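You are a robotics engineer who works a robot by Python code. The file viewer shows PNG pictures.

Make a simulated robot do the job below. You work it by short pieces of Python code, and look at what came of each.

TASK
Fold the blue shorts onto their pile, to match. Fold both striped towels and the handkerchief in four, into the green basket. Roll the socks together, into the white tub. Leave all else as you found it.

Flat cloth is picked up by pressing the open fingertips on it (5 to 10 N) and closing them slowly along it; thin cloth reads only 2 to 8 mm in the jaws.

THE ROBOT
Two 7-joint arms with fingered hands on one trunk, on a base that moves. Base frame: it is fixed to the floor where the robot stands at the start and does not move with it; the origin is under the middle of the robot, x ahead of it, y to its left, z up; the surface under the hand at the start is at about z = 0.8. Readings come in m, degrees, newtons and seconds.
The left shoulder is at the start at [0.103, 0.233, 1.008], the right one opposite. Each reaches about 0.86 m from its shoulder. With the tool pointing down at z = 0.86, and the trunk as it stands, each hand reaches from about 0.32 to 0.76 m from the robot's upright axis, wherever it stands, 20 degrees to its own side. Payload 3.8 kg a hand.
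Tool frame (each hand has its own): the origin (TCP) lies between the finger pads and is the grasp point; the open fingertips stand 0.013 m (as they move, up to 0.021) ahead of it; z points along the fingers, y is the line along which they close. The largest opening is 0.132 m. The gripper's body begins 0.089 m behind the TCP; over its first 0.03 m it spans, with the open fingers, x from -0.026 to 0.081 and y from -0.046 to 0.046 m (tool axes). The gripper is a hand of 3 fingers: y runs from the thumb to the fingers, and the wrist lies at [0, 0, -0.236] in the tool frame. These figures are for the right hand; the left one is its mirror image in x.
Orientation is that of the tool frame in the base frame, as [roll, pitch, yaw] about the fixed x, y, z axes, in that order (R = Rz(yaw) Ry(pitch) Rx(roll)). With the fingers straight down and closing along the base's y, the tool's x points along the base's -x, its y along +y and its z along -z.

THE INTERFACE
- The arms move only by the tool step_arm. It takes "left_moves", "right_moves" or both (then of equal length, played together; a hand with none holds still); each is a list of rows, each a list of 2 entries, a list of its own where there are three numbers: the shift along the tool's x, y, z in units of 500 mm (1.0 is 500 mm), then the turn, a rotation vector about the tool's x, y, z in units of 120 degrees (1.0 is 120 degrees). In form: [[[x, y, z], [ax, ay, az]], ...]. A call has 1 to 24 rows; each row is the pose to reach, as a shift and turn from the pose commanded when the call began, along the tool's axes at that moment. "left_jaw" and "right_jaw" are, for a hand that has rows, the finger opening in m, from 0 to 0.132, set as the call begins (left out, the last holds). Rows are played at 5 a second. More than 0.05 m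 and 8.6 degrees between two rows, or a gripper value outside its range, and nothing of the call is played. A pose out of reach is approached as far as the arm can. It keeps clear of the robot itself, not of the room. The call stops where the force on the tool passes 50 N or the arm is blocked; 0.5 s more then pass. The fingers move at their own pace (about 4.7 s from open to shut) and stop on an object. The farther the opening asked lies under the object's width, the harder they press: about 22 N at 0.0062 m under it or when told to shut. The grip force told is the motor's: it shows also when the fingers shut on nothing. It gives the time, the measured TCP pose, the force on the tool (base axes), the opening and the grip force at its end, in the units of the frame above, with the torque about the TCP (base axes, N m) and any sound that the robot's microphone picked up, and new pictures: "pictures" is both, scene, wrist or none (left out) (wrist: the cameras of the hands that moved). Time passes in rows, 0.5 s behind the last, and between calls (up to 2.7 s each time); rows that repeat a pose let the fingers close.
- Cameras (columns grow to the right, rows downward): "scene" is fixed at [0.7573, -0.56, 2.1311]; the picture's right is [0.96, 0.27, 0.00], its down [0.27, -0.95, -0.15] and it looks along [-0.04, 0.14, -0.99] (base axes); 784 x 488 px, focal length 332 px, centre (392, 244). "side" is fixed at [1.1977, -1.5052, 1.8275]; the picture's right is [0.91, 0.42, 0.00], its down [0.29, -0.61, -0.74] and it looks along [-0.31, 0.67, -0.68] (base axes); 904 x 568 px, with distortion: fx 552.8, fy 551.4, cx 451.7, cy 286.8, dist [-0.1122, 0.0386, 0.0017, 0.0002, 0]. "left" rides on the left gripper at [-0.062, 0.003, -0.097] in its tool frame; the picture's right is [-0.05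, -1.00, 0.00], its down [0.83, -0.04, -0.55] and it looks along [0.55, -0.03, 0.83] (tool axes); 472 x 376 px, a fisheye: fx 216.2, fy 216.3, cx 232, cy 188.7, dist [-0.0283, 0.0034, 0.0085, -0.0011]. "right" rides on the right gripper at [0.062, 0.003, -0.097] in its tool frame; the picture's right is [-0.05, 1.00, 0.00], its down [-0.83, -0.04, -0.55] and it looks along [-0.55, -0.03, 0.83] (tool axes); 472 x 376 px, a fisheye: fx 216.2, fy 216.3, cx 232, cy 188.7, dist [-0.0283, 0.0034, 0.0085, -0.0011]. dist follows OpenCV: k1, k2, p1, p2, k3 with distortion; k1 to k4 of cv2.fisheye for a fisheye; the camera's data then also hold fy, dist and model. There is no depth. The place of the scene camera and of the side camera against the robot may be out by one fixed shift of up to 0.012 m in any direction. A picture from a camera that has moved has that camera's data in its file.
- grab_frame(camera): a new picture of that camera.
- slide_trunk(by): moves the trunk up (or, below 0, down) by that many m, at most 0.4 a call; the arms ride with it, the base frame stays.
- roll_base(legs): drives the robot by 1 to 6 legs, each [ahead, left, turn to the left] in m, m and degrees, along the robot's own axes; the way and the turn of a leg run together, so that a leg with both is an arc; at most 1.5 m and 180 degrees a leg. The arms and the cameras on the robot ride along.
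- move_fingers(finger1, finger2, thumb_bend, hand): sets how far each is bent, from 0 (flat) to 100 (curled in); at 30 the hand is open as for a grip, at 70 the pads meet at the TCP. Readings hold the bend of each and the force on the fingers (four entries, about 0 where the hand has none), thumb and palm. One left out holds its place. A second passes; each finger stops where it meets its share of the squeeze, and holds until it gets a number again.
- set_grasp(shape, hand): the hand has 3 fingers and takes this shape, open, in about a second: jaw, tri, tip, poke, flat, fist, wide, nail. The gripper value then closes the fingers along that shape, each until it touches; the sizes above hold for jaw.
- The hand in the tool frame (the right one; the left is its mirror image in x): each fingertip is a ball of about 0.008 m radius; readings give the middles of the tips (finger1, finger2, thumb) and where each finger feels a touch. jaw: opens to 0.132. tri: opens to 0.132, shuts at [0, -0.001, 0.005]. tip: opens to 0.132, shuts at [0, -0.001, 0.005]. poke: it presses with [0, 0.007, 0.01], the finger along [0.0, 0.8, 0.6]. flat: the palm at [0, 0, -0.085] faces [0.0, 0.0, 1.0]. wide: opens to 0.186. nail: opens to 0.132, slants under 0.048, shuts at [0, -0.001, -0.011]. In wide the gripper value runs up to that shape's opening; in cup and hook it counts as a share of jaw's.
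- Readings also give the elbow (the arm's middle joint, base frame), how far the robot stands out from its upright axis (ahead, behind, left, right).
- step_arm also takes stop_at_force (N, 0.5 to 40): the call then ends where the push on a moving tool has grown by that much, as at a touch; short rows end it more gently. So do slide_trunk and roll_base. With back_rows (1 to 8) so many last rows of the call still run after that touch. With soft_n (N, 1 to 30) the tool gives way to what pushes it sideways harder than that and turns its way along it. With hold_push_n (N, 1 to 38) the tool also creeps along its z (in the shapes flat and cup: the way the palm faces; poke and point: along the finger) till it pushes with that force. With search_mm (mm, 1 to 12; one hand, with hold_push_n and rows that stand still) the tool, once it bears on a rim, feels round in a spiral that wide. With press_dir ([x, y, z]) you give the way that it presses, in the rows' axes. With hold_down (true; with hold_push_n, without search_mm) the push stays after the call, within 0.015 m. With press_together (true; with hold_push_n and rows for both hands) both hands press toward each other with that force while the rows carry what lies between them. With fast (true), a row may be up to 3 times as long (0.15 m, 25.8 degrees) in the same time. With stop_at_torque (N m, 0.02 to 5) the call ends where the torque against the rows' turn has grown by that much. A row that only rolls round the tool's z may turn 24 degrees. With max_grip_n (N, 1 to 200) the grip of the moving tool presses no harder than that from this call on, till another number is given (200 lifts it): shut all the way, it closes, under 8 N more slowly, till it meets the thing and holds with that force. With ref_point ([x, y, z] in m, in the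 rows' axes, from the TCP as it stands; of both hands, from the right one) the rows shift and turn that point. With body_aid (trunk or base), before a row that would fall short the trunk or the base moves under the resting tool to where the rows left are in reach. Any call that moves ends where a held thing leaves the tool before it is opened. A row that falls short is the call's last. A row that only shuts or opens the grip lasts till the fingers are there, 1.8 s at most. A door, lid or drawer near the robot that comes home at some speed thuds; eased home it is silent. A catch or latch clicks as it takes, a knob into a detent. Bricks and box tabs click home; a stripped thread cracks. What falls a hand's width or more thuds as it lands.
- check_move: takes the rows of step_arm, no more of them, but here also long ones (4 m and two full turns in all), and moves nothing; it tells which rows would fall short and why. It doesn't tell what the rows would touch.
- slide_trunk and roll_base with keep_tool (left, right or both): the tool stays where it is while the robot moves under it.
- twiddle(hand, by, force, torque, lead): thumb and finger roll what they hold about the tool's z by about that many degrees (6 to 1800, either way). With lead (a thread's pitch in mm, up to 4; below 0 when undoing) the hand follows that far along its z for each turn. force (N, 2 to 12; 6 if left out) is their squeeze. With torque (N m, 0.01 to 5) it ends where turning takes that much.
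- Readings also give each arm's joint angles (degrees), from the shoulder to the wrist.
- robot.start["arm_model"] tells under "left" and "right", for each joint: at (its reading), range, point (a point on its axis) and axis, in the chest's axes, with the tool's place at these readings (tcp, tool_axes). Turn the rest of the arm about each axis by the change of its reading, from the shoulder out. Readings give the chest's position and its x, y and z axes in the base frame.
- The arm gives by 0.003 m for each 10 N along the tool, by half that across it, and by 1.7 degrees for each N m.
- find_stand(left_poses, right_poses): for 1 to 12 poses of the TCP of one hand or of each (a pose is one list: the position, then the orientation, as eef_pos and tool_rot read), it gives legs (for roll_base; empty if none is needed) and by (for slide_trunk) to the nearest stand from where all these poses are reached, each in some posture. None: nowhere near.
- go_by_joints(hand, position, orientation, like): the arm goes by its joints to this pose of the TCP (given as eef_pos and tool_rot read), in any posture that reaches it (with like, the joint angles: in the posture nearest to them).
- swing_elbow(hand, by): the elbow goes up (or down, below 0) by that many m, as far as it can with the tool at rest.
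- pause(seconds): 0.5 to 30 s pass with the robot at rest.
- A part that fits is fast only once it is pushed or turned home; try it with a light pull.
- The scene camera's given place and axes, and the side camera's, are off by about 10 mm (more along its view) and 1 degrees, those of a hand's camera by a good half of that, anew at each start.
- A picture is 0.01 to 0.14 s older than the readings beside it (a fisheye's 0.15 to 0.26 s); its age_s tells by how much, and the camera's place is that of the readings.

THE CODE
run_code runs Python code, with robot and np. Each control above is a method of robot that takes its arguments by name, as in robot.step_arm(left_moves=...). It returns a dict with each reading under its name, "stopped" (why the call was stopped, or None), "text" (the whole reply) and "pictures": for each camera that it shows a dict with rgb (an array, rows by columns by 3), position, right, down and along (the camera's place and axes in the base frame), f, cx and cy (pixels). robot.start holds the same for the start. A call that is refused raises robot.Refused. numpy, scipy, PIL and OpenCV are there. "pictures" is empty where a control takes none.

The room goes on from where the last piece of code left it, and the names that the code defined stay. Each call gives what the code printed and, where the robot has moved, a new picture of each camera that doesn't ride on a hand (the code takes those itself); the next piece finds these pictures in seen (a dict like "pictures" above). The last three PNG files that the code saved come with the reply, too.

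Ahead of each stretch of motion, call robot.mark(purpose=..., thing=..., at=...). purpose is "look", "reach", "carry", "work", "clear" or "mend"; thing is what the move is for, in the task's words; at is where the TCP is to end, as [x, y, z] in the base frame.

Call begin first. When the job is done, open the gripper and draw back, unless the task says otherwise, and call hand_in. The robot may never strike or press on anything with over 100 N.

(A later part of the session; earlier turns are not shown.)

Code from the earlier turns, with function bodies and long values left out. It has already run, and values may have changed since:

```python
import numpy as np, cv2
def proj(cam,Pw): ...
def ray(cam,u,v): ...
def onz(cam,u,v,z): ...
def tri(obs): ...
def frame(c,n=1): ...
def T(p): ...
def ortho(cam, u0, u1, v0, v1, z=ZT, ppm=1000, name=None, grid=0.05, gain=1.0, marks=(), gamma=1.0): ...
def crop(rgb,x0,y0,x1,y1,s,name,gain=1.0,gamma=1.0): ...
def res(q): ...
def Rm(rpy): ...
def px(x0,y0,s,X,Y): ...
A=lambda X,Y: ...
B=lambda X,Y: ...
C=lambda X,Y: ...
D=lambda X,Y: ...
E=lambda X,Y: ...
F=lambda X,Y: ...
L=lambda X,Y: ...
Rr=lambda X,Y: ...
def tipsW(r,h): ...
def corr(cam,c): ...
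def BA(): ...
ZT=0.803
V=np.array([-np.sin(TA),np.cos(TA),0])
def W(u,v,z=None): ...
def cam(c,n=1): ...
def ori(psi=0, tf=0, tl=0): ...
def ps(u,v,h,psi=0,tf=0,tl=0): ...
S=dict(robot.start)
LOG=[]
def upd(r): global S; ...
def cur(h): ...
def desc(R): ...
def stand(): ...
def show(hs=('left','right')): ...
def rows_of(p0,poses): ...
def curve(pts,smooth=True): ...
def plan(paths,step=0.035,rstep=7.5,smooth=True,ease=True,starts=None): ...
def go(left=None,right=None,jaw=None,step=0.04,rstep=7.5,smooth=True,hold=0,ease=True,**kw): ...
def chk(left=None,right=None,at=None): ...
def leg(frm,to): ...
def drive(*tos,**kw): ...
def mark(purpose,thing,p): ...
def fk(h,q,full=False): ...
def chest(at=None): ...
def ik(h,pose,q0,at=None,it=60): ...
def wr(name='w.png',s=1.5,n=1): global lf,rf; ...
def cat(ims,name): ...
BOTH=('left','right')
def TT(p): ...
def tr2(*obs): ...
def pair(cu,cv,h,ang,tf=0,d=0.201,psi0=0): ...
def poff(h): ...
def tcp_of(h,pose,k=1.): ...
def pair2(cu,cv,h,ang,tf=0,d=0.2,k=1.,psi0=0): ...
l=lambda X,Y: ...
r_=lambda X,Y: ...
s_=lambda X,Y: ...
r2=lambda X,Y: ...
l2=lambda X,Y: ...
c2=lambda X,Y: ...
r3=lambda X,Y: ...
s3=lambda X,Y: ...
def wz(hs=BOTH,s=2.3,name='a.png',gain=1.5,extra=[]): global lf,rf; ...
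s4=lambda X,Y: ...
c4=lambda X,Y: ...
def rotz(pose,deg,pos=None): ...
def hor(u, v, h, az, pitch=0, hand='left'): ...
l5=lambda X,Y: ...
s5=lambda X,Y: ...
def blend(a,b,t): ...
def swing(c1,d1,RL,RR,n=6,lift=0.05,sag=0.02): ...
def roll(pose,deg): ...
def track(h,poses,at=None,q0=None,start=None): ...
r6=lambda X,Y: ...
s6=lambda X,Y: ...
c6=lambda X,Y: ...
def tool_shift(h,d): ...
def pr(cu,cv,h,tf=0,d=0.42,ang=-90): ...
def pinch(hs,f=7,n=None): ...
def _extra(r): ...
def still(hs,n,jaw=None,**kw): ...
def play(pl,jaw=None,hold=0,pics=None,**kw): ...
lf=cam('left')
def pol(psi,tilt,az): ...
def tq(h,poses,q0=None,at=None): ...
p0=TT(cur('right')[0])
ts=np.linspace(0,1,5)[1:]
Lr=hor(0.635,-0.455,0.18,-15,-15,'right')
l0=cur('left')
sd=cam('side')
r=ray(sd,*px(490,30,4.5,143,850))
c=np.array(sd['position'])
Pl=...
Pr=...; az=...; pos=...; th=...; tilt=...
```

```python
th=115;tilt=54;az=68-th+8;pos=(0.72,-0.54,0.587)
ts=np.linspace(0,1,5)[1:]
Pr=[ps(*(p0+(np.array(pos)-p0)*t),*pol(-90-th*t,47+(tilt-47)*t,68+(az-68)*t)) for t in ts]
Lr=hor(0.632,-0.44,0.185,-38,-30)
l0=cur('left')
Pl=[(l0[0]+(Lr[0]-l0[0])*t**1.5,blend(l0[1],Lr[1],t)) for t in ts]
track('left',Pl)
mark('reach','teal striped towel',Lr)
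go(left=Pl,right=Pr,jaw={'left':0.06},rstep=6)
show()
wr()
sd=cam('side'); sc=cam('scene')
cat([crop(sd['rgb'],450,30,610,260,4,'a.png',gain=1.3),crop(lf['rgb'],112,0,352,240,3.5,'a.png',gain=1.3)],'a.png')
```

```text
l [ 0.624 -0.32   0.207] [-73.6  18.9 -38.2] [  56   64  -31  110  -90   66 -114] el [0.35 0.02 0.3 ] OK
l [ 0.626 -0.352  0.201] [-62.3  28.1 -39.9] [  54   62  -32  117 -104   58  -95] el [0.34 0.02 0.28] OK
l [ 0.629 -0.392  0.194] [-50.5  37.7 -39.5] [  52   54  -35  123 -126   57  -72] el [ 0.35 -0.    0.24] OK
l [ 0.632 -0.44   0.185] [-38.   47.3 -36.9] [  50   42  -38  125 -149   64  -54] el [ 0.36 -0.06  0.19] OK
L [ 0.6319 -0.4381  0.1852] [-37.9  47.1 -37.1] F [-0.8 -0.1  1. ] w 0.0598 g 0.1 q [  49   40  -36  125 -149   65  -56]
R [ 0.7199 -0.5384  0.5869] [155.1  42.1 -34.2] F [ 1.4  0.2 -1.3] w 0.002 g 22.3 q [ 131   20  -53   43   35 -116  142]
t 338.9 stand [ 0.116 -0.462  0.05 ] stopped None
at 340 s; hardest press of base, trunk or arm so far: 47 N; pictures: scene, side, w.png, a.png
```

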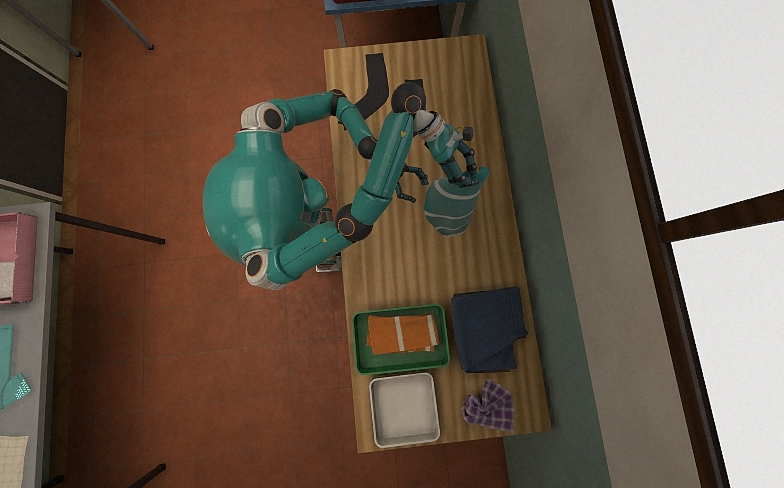

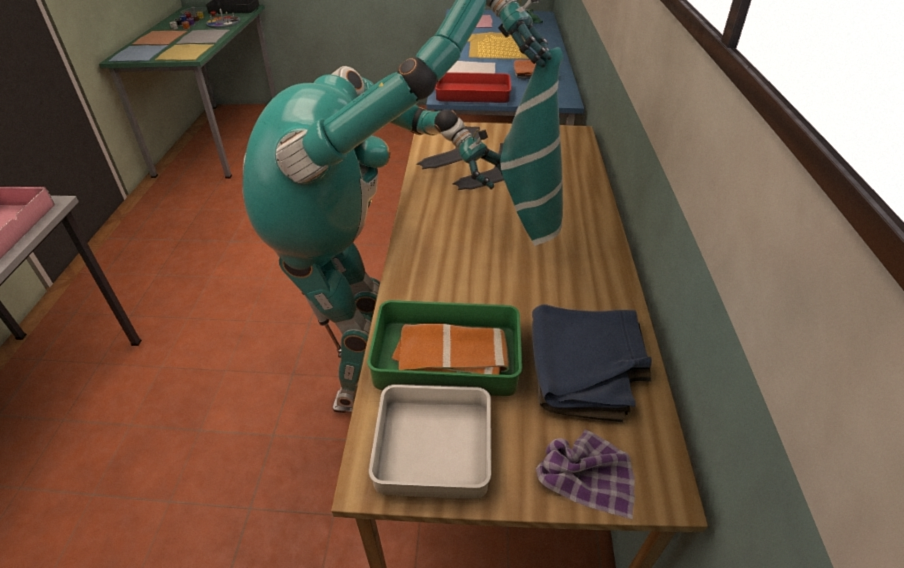

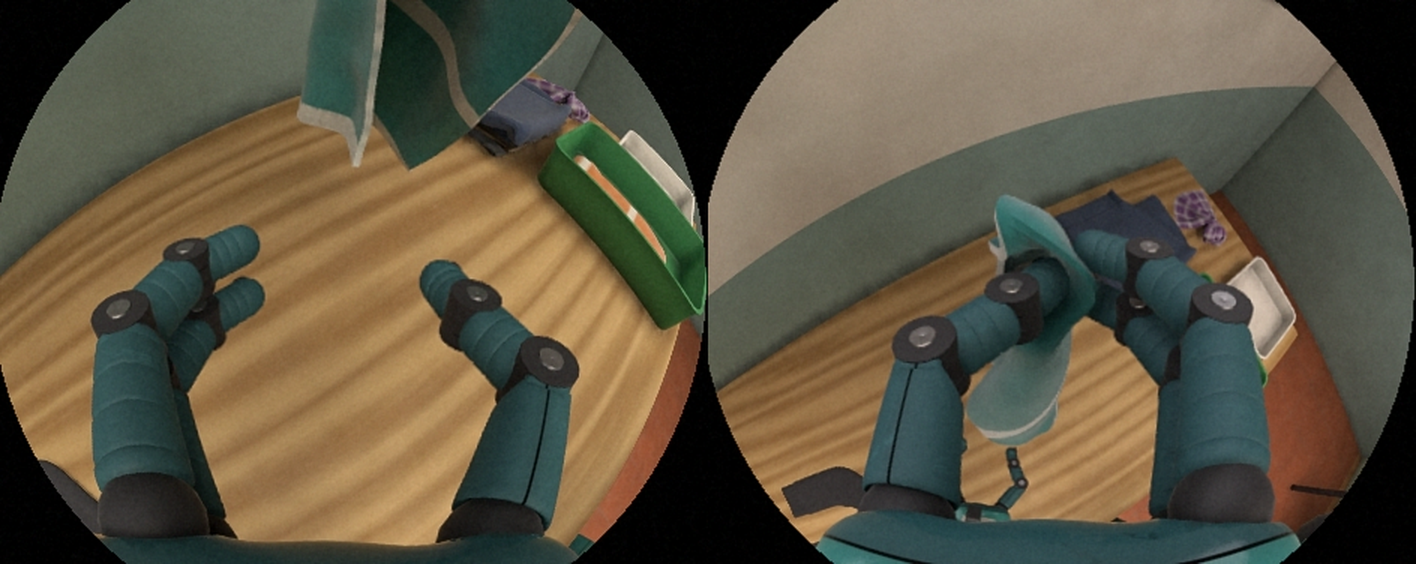

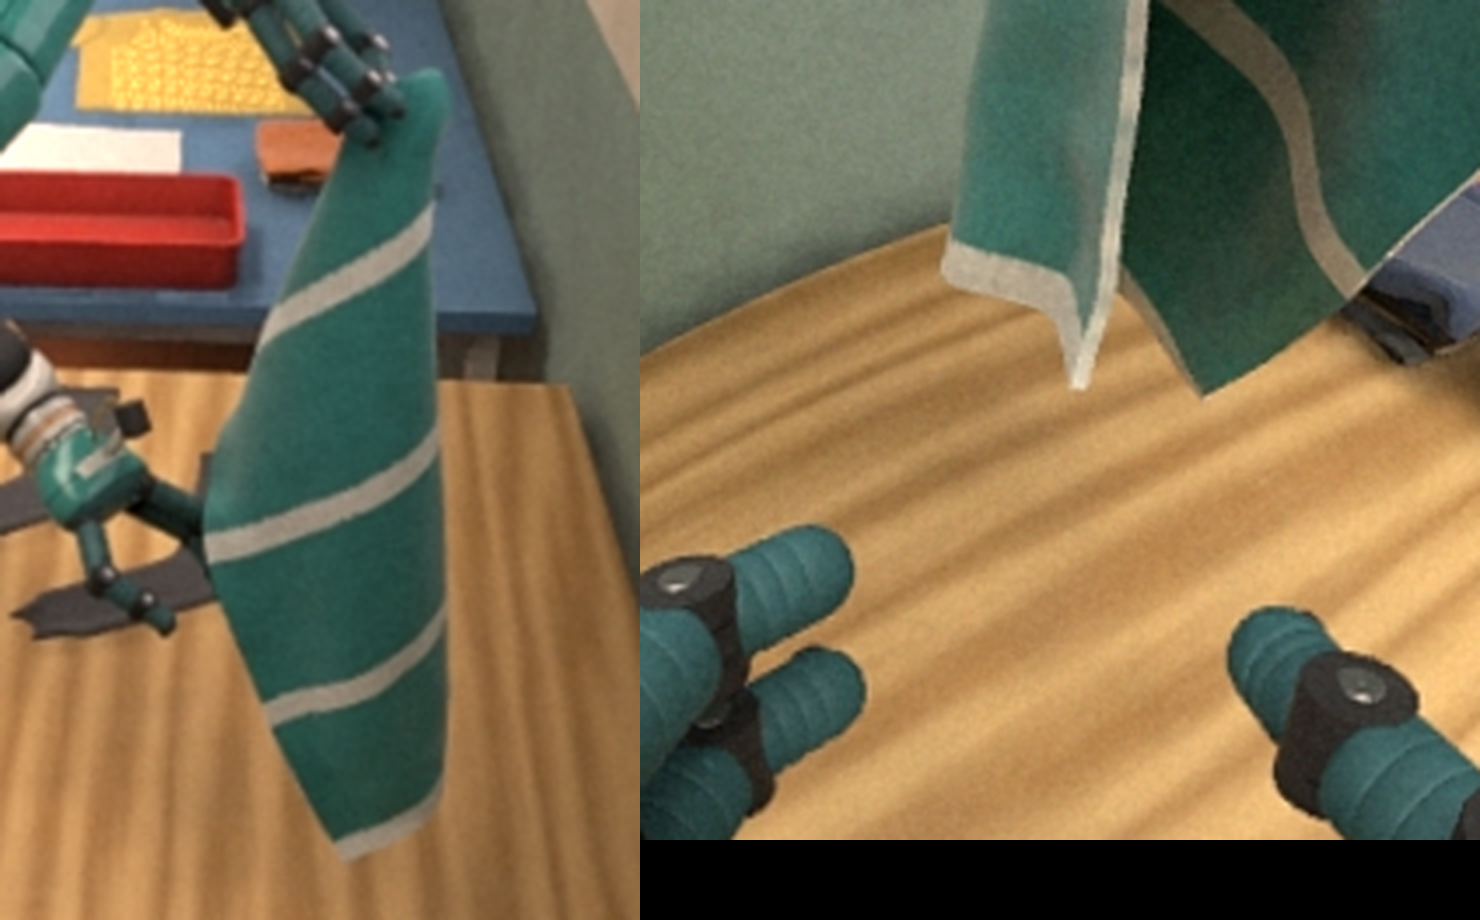

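```python
lf=cam('left'); sd=cam('side'); sc=cam('scene')
cat([crop(lf['rgb'],172,0,312,140,6,'a.png',gain=1.3),crop(sc['rgb'],390,150,500,250,6,'a.png',gain=1.3)],'a.png')
def along(c,uv,d0,d1,n=9,ref='right'):
    r=ray(c,*uv); r=r/np.linalg.norm(r); o=np.array(c['position'])
    for s in np.linspace(d0,d1,n):
        p=o+r*s; print('%.3f'%s,TT(p).round(4),np.linalg.norm(p-cur(ref)[0]).round(3))
along(lf,px(112,0,3.5,1078-640,388),0.17,0.29)
tr2((lf,px(112,0,3.5,1203-640,398)),(sd,px(450,30,4,347,862)))
```

```text
0.170 [ 0.6844 -0.4855  0.176 ] 0.416
0.185 [ 0.6927 -0.4928  0.1658] 0.424
0.200 [ 0.701  -0.5001  0.1557] 0.433
0.215 [ 0.7094 -0.5074  0.1456] 0.443
0.230 [ 0.7177 -0.5147  0.1355] 0.452
0.245 [ 0.726  -0.522   0.1253] 0.462
0.260 [ 0.7343 -0.5293  0.1152] 0.472
0.275 [ 0.7426 -0.5366  0.1051] 0.482
0.290 [ 0.751  -0.5439  0.0949] 0.493
[ 0.7378 -0.5993  0.0764] [array([-1.5, -1.7]), array([-1.1,  0.5])]
at 342 s; hardest press of base, trunk or arm so far: 47 N; pictures: a.png
```

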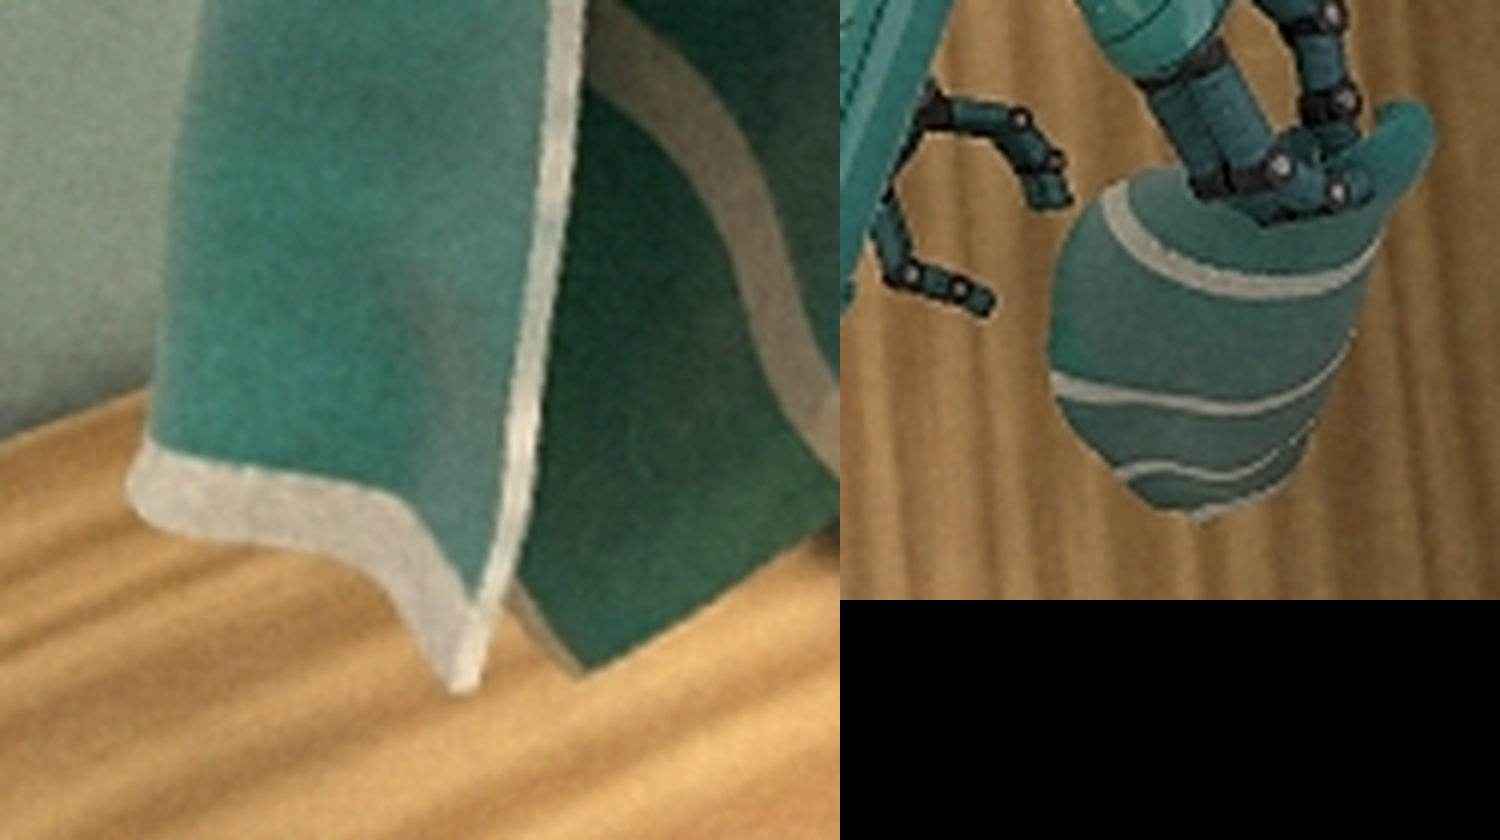

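```python
lf0=lf; D0=px(172,0,6,463,692)
a=np.radians(-38); e=np.array([np.cos(a),np.sin(a)])
tp=np.array([0.718,-0.513])-0.04*e
P=hor(*tp,0.168,-38,-30)
mark('reach','teal striped towel',P)
go(left=P,jaw={'left':0.05},step=0.02)
show(['left'])
lf=cam('left')
crop(lf['rgb'],132,20,332,240,4.5,'a.png',gain=1.3);
```

```text
L [ 0.6859 -0.4893  0.1676] [-38.4  47.2 -37. ] F [-0.9  0.1  1.1] w 0.049 g 0.0 q [  56   32  -41  109 -152   60  -59]
t 343.0 stand [ 0.116 -0.462  0.05 ] stopped None
at 343 s; hardest press of base, trunk or arm so far: 47 N; pictures: scene, side, a.png
```

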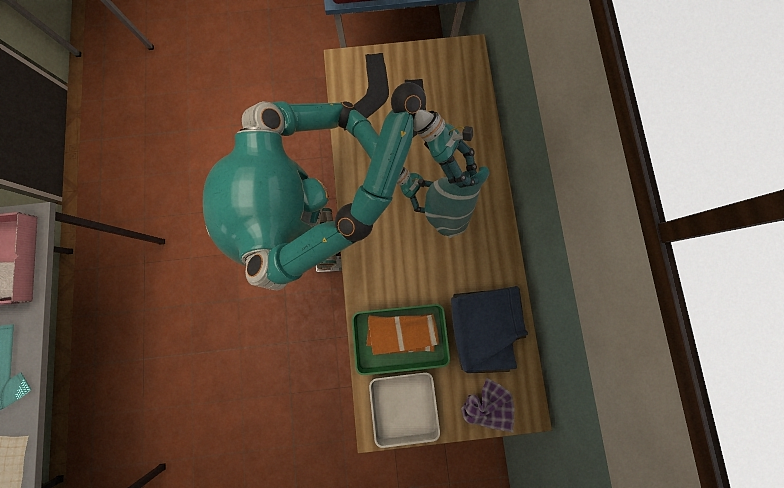

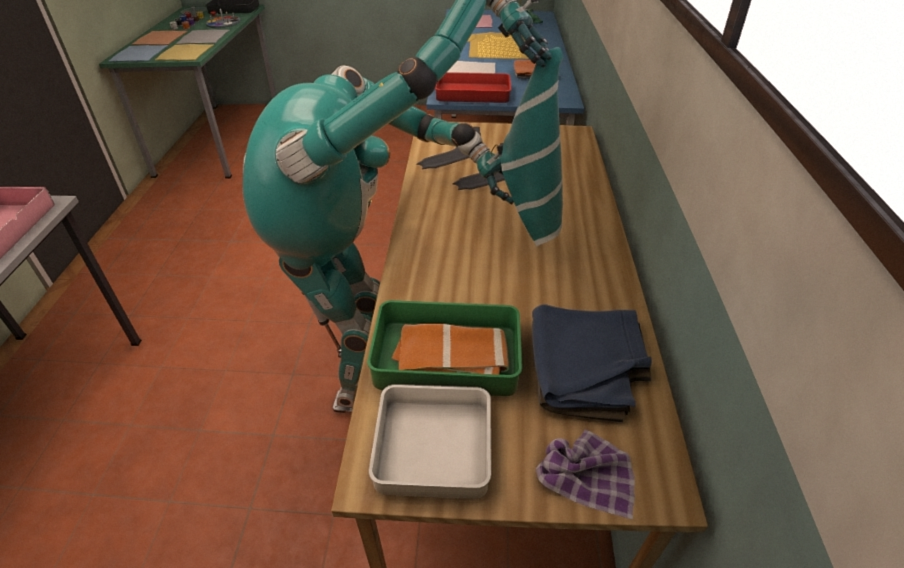

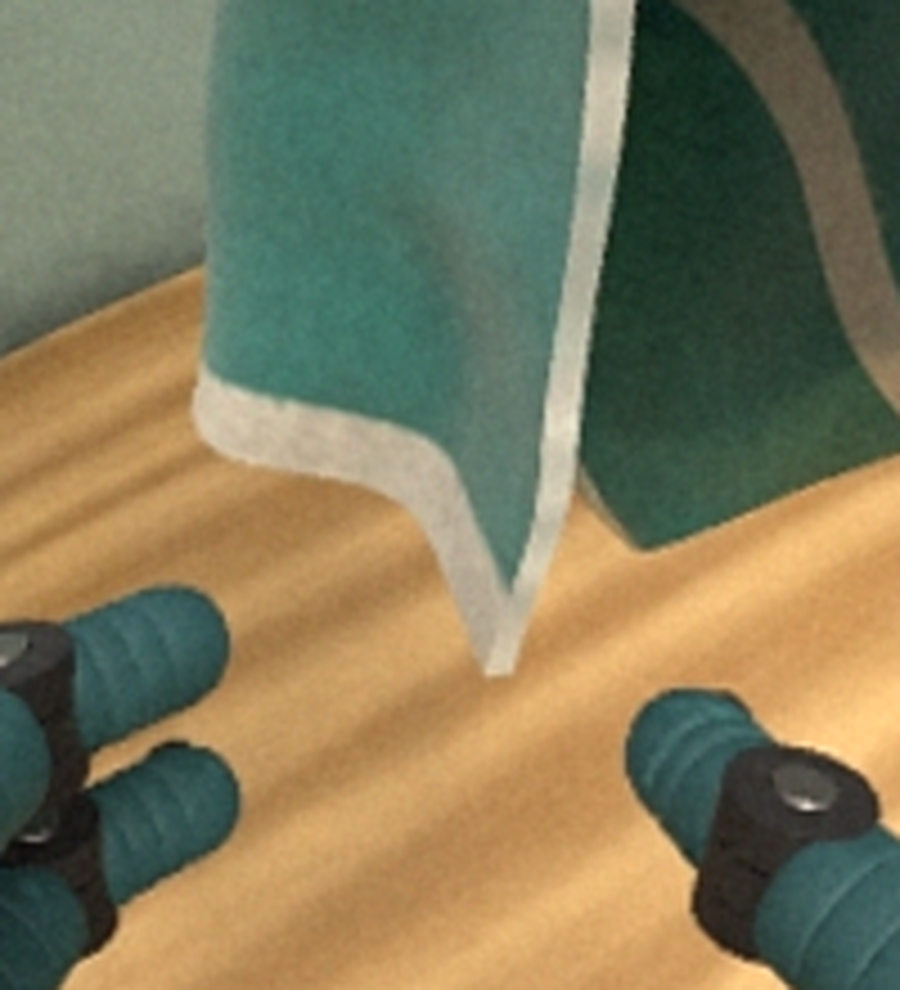

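```python
D=tr2((lf0,D0),(lf,px(132,20,4.5,501,672)))
H1=tr2((lf0,px(172,0,6,412,492)),(lf,px(132,20,4.5,445,445)))
H2=tr2((lf0,px(172,0,6,148,440)),(lf,px(132,20,4.5,203,365)))
C=tr2((lf0,px(172,0,6,585,678)),(lf,px(132,20,4.5,645,550)))
along(lf,px(132,20,4.5,501,672),0.12,0.2)
lf2=cam('left');crop(lf2['rgb'],132,20,332,240,4.5,'a.png',gain=1.3);
```

```text
[ 0.6992 -0.5138  0.1444] [array([-0.6, -0.1]), array([0.8, 0.1])]
[ 0.7293 -0.5247  0.1631] [array([-0.8, -0.3]), array([1.2, 0.3])]
[ 0.7914 -0.5096  0.1466] [array([ 0., -0.]), array([-0., -0.])]
[ 0.742  -0.6039  0.0689] [array([ 1.2, -0.2]), array([-1.5,  0.2])]
0.120 [ 0.6876 -0.5009  0.1717] 0.418
0.130 [ 0.6913 -0.5048  0.1633] 0.426
0.140 [ 0.695  -0.5087  0.1548] 0.434
0.150 [ 0.6987 -0.5125  0.1464] 0.442
0.160 [ 0.7024 -0.5164  0.1379] 0.45
0.170 [ 0.7061 -0.5202  0.1295] 0.458
0.180 [ 0.7098 -0.5241  0.121 ] 0.466
0.190 [ 0.7135 -0.5279  0.1126] 0.475
0.200 [ 0.7172 -0.5318  0.1041] 0.483
at 343 s; hardest press of base, trunk or arm so far: 47 N; pictures: a.png
```

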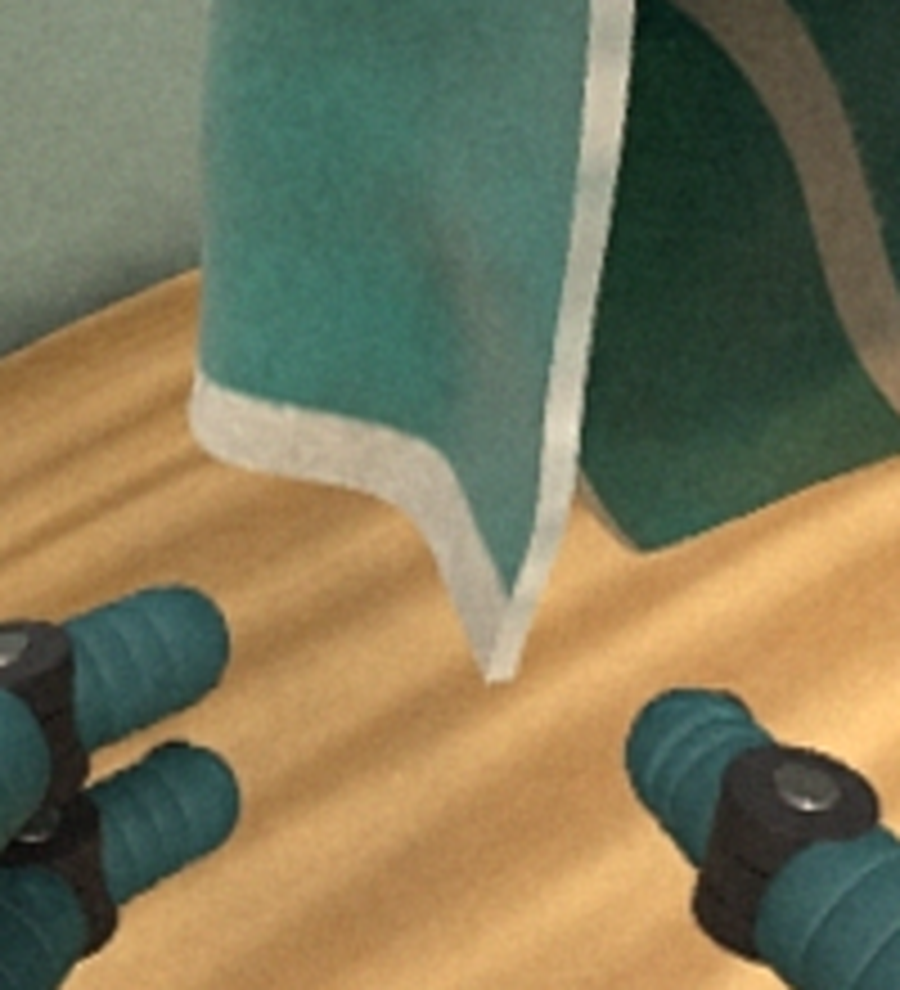

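```python
P=hor(0.7175,-0.522,0.172,-35,-30)
mark('reach','teal striped towel',P)
go(left=P,step=0.016)
still(['left'],10,jaw=0)
show(); print(S['left_fingertips'])
wr()
```

```text
L [ 0.7183 -0.5212  0.1723] [-34.8  49.4 -34.3] F [-1.  -0.   0.9] w 0.0 g 22.4 q [  60   25  -42  100 -156   60  -57]
R [ 0.7197 -0.5384  0.5869] [155.2  42.2 -34.1] F [ 1.3  0.3 -1.5] w 0.002 g 22.0 q [ 131   20  -53   43   35 -116  142]
t 348.6 stand [ 0.116 -0.462  0.05 ] stopped None
[[-0.0123, 0.0058, 0.0071], [0.0122, 0.0066, 0.0068], [0.0006, -0.011, 0.0052]]
at 349 s; hardest press of base, trunk or arm so far: 47 N; pictures: scene, side, w.png
```

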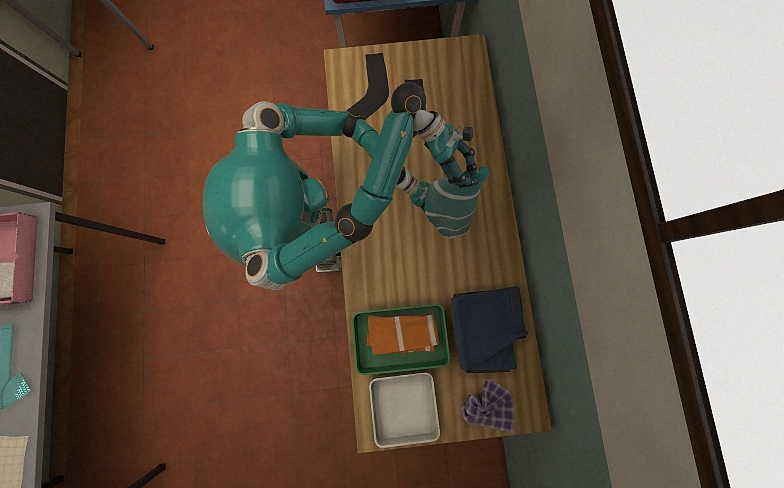

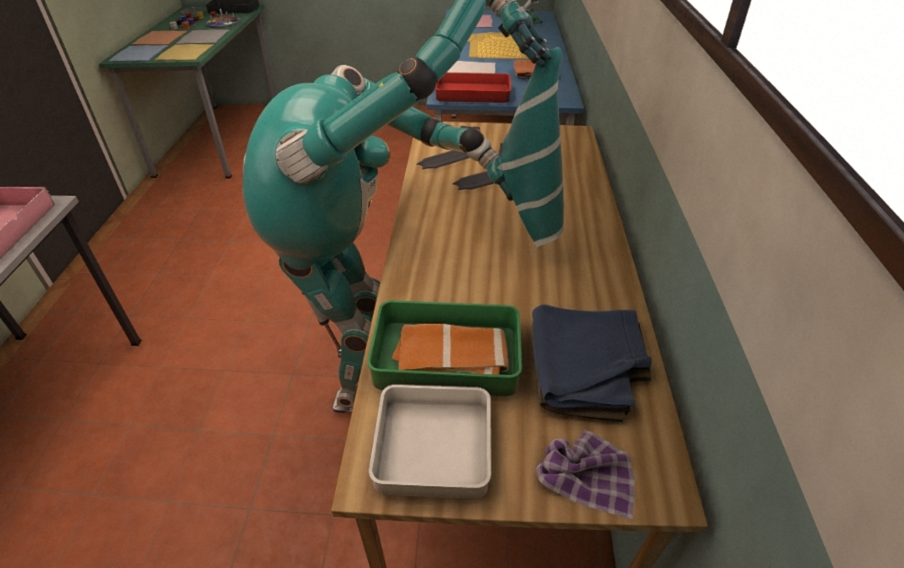

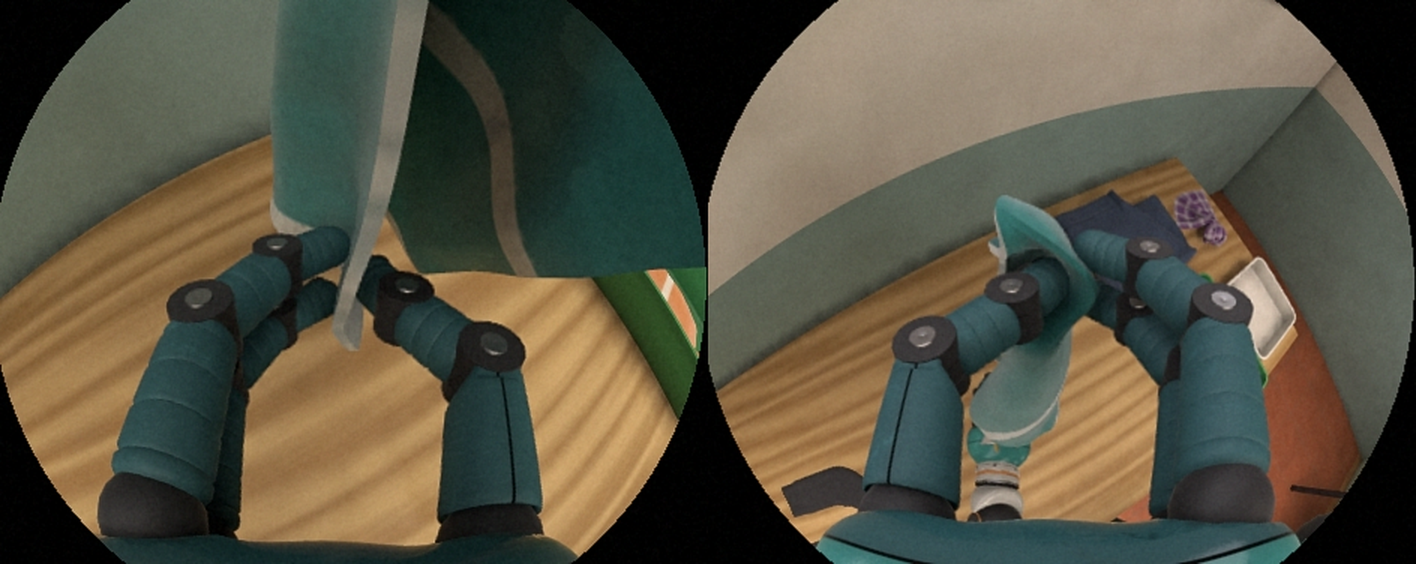

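```python
for r in LOG:
    if 'clock' in r and 215<r['clock']<300:
        print(r['clock'],[(TT(r[h+'_eef_pos']).round(3).tolist(),desc(Rm(r[h+'_tool_rot'])).round().tolist(),r[h+'_gripper_width']) for h in BOTH])
Lp,Rp=swing(W(0.72,-0.51,ZT+0.35),V*0.418,ori(-90,18,8),ori(-90,14,42),lift=0.04,sag=0.03)
track('left',Lp);track('right',Rp);
```

```text
218.0 [([0.679, -0.316, 0.35], [-90.0, 25.0, 0.0], 0.0), ([0.68, -0.725, 0.35], [-90.0, 25.0, 0.0], 0.0)]
224.9 [([0.515, -0.308, 0.118], [-90.0, 12.0, -0.0], 0.0), ([0.515, -0.729, 0.118], [-90.0, 12.0, 0.0], 0.0)]
228.7 [([0.588, -0.309, 0.056], [-90.0, -27.0, 0.0], 0.0), ([0.588, -0.731, 0.055], [-90.0, -27.0, -0.0], 0.0)]
230.1 [([0.603, -0.309, 0.032], [-90.0, -30.0, 0.0], 0.0), ([0.603, -0.731, 0.032], [-90.0, -30.0, 0.0], 0.0)]
231.5 [([0.603, -0.309, 0.032], [-90.0, -30.0, -0.0], 0.0357), ([0.603, -0.731, 0.032], [-90.0, -30.0, 0.0], 0.0364)]
233.4 [([0.676, -0.31, 0.08], [-90.0, 0.0, -0.0], 0.0354), ([0.676, -0.732, 0.08], [-90.0, -0.0, -0.0], 0.0364)]
236.5 [([0.676, -0.309, 0.08], [-90.0, 0.0, -0.0], 0.0354), ([0.436, -0.955, 0.058], [-6.0, -0.0, 0.0], 0.0779)]
239.8 [([0.676, -0.309, 0.08], [-90.0, 0.0, -0.0], 0.0354), ([0.363, -0.958, 0.058], [-6.0, -0.0, 0.0], 0.0799)]
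243.3 [([0.676, -0.309, 0.08], [-90.0, 0.0, -0.0], 0.0354), ([0.554, -0.519, 0.069], [0.0, 0.0, -0.0], 0.069)]
244.1 [([0.676, -0.309, 0.08], [-90.0, 0.0, -0.0], 0.0354), ([0.56, -0.516, 0.027], [-0.0, 0.0, -0.0], 0.069)]
245.6 [([0.675, -0.309, 0.079], [-90.0, 0.0, -0.0], 0.0354), ([0.561, -0.516, 0.019], [-0.0, 0.0, 0.0], 0.069)]
252.5 [([0.675, -0.309, 0.08], [-90.0, 0.0, -0.0], 0.0354), ([0.561, -0.516, 0.019], [-0.0, 0.0, 0.0], 0.0071)]
255.8 [([0.675, -0.309, 0.08], [-90.0, 0.0, -0.0], 0.0354), ([0.579, -0.654, 0.318], [-38.0, 11.0, 0.0], 0.0061)]
259.5 [([0.675, -0.309, 0.079], [-90.0, 0.0, -0.0], 0.0354), ([0.633, -0.958, 0.301], [-90.0, 20.0, -0.0], 0.0058)]
266.0 [([0.675, -0.309, 0.079], [-90.0, 0.0, -0.0], 0.0354), ([0.439, -0.957, 0.082], [-90.0, 16.0, 0.0], 0.0058)]
269.5 [([0.675, -0.309, 0.08], [-90.0, 0.0, -0.0], 0.0354), ([0.412, -0.957, 0.284], [-90.0, 0.0, 0.0], 0.0058)]
275.6 [([0.675, -0.309, 0.08], [-90.0, 0.0, -0.0], 0.0354), ([0.598, -0.959, 0.082], [-90.0, -10.0, -0.0], 0.0058)]
279.2 [([0.675, -0.309, 0.08], [-90.0, 0.0, -0.0], 0.0354), ([0.372, -0.957, 0.238], [-90.0, -3.0, -0.0], 0.0054)]
283.2 [([0.675, -0.309, 0.08], [-90.0, 0.0, -0.0], 0.0354), ([0.605, -0.958, 0.082], [-90.0, -10.0, -0.0], 0.0058)]
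283.9 [([0.675, -0.309, 0.079], [-90.0, 0.0, -0.0], 0.0354), ([0.61, -0.958, 0.075], [-90.0, -8.0, 0.0], 0.0058)]
285.3 [([0.675, -0.309, 0.079], [-90.0, 0.0, -0.0], 0.0354), ([0.61, -0.958, 0.075], [-90.0, -8.0, 0.0], 0.0377)]
287.4 [([0.675, -0.309, 0.08], [-90.0, 0.0, -0.0], 0.0354), ([0.609, -0.9, 0.169], [-88.0, -0.0, -0.0], 0.0377)]
289.5 [([0.621, -0.3, 0.21], [-85.0, 10.0, -35.0], 0.0442), ([0.659, -0.62, 0.151], [-86.0, 0.0, 0.0], 0.0558)]
299.0 [([0.556, 0.392, 0.21], [-68.0, 20.0, -31.0], 0.0442), ([0.684, 0.097, 0.151], [-70.0, 0.0, 0.0], 0.0558)]
l [ 0.719 -0.468  0.203] [-45.3  41.4 -30. ] [  68   35  -41  101 -137   68  -69] el [ 0.43 -0.12  0.25] OK
l [ 0.719 -0.421  0.238] [-55.   34.5 -24.2] [  75   42  -41   99 -123   76  -83] el [ 0.44 -0.09  0.3 ] OK
l [ 0.719 -0.38   0.271] [-64.2  28.6 -17.2] [  83   45  -42   93 -113   85  -96] el [ 0.45 -0.09  0.35] OK
l [ 0.719 -0.346  0.299] [-73.   23.9  -9.4] [  90   47  -45   86 -108   94 -109] el [ 0.45 -0.1   0.39] OK
l [ 0.72  -0.319  0.324] [-81.5  20.4  -0.9] [  97   46  -49   79 -106  102 -122] el [ 0.46 -0.11  0.42] OK
l [ 0.72  -0.301  0.35 ] [-90.  18.   8.] [ 104   44  -54   72 -107  108 -134] el [ 0.46 -0.13  0.45] OK
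r [ 0.72  -0.585  0.586] [175.   49.7 -19.5] [ 124   39  -52   70   50 -111  135] el [ 0.44 -0.73  0.55] OK
r [ 0.72  -0.625  0.57 ] [-165.4   51.8   -3.4] [ 115   52  -44   82   60 -102  121] el [ 0.43 -0.81  0.52] OK
r [ 0.72  -0.659  0.539] [-146.1   48.6   12.3] [104  61 -36  87  72 -92 102] el [ 0.41 -0.87  0.48] OK
r [ 0.72  -0.687  0.49 ] [-127.1   40.5   26. ] [ 93  66 -30  84  87 -86  78] el [ 0.4  -0.91  0.44] OK
r [ 0.72  -0.708  0.426] [-108.4   28.5   36.2] [ 84  65 -26  76  99 -86  51] el [ 0.39 -0.92  0.41] OK
r [ 0.72  -0.719  0.35 ] [-90.  14.  42.] [ 80  60 -26  63 105 -93  24] el [ 0.41 -0.9   0.38] OK
at 349 s; hardest press of base, trunk or arm so far: 47 N; pictures: none, as the robot has not moved
```

```python
Lp,Rp=swing(W(0.715,-0.51,ZT+0.335),V*0.418,ori(-90,22,4),ori(-90,17,35),lift=0.04,sag=0.03)
mark('work','teal striped towel',Rp[-1])
go(left=Lp,right=Rp,rstep=6)
show()
wr()
sd=cam('side'); sc=cam('scene')
cat([crop(sd['rgb'],450,30,610,260,4,'a.png',gain=1.3),crop(sc['rgb'],380,110,520,300,4.5,'a.png',gain=1.3)],'a.png')
```

```text
L [ 0.7154 -0.301   0.3351] [-90.   22.    4.1] F [-0.6 -0.3 -0.2] w 0.0 g 22.1 q [ 101   49  -54   82 -106  102 -130]
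R [ 0.7138 -0.7179  0.335 ] [-90.3  17.2  35.2] F [ 0.3 -0.1  0.7] w 0.002 g 21.9 q [ 80  65 -33  73 104 -87  28]
t 353.7 stand [ 0.116 -0.462  0.05 ] stopped None
at 355 s; hardest press of base, trunk or arm so far: 47 N; pictures: scene, side, w.png, a.png
```

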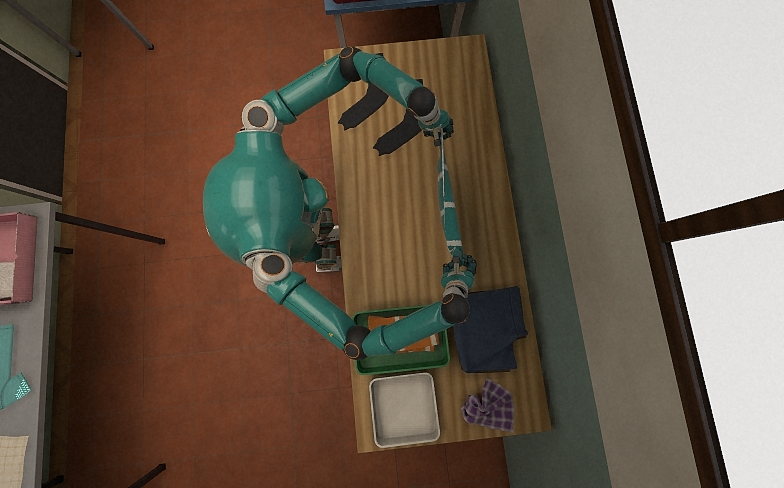

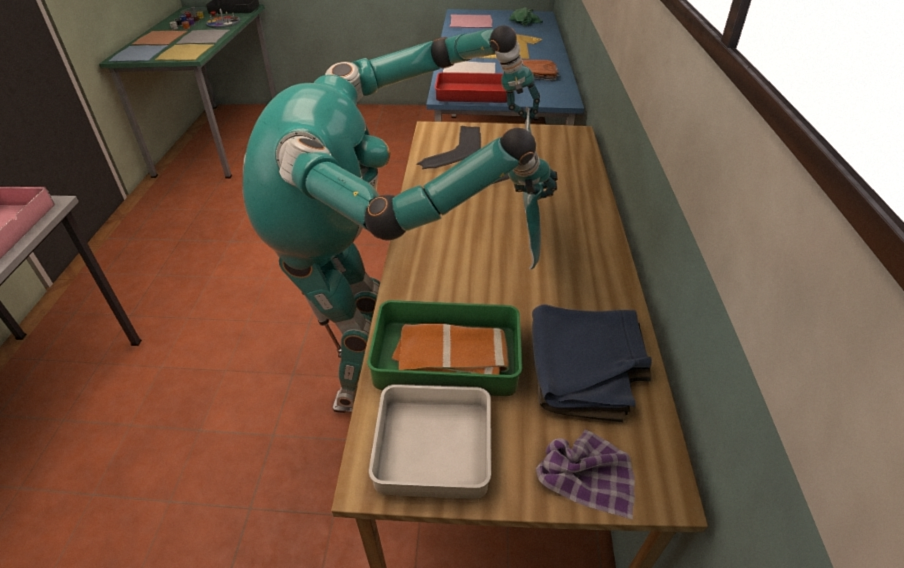

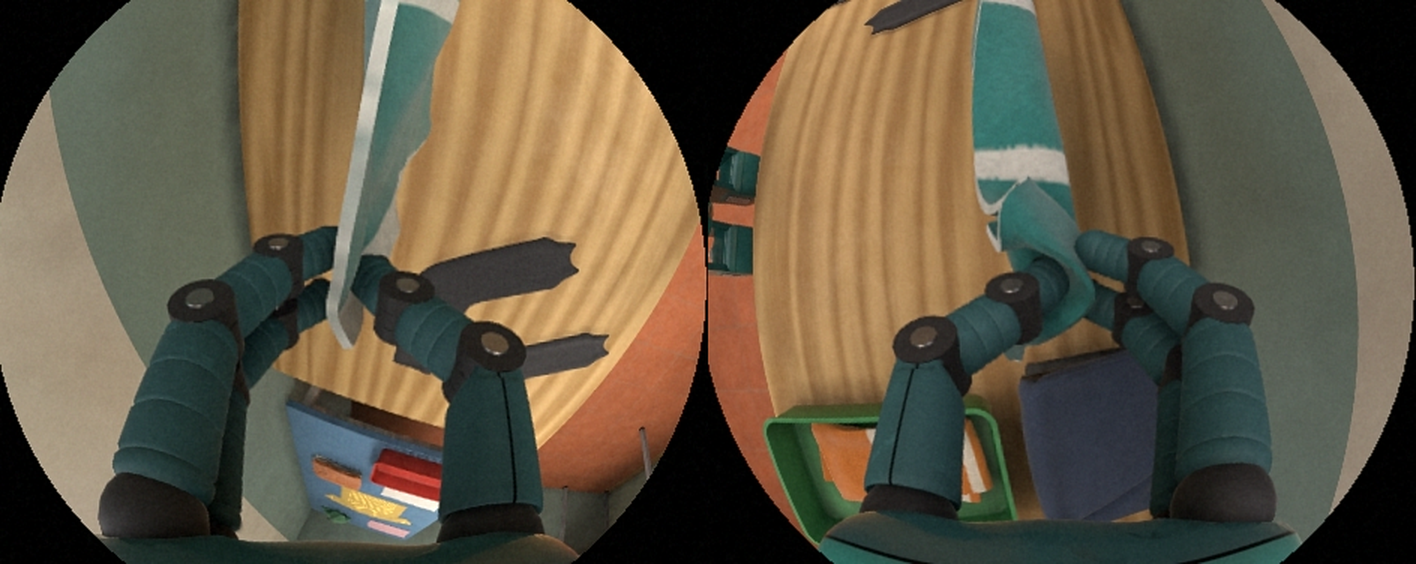

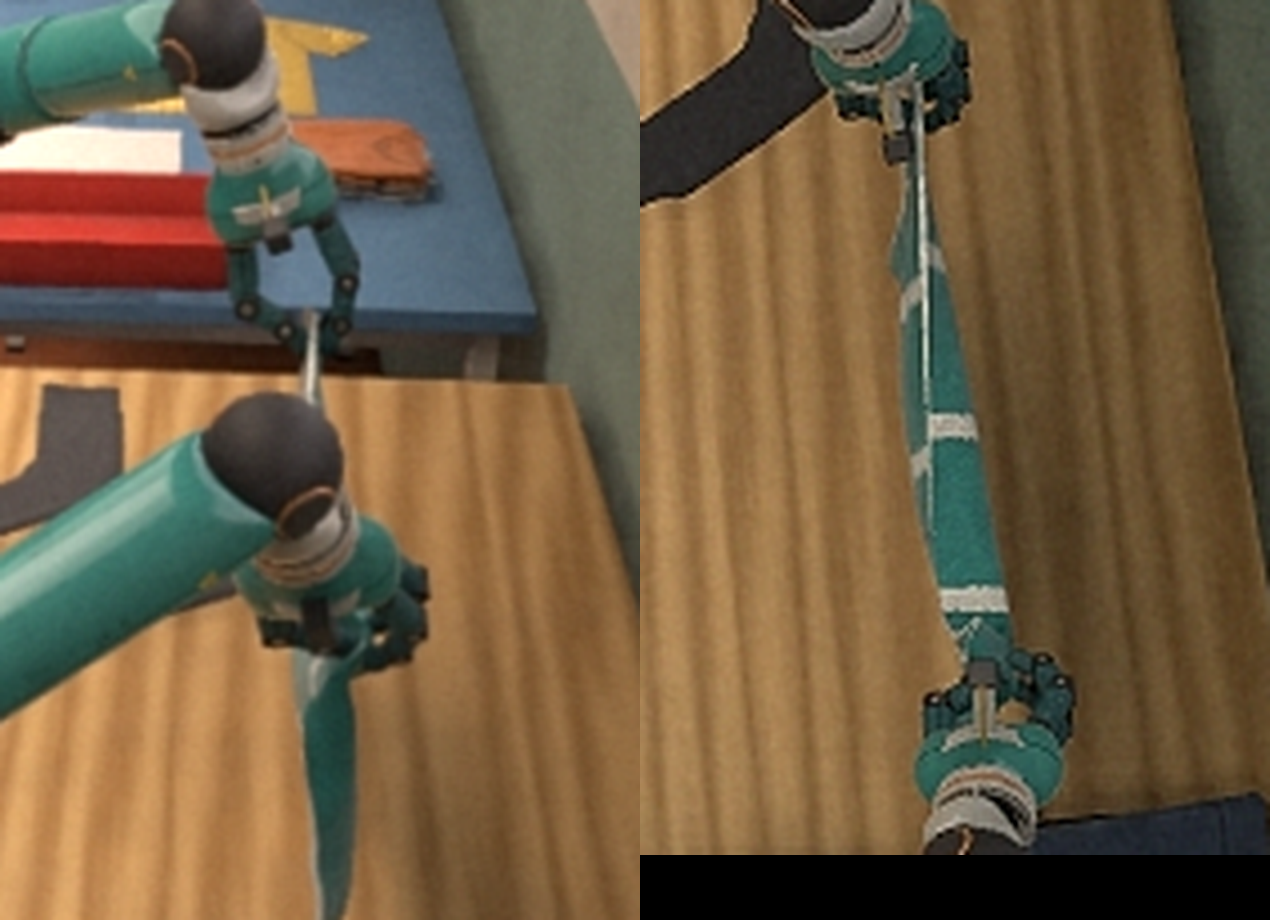

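```python
sc=cam('scene');sd=cam('side');lf=cam('left');rf=cam('right')
for X,Y in ((930,250),(932,425),(943,600),(1005,600),(975,428)):
    print(TT(onz(sc,*px(380,110,4.5,X-640,Y),ZT+0.33)).round(3))
cat([crop(rf['rgb'],150,0,290,260,4,'a.png',gain=1.4),crop(sd['rgb'],500,160,570,285,8,'a.png',gain=1.4)],'a.png')
```

```text
[ 0.708 -0.404  0.33 ]
[ 0.692 -0.531  0.33 ]
[ 0.684 -0.655  0.33 ]
[ 0.726 -0.66   0.33 ]
[ 0.722 -0.537  0.33 ]
at 355 s; hardest press of base, trunk or arm so far: 47 N; pictures: a.png
```

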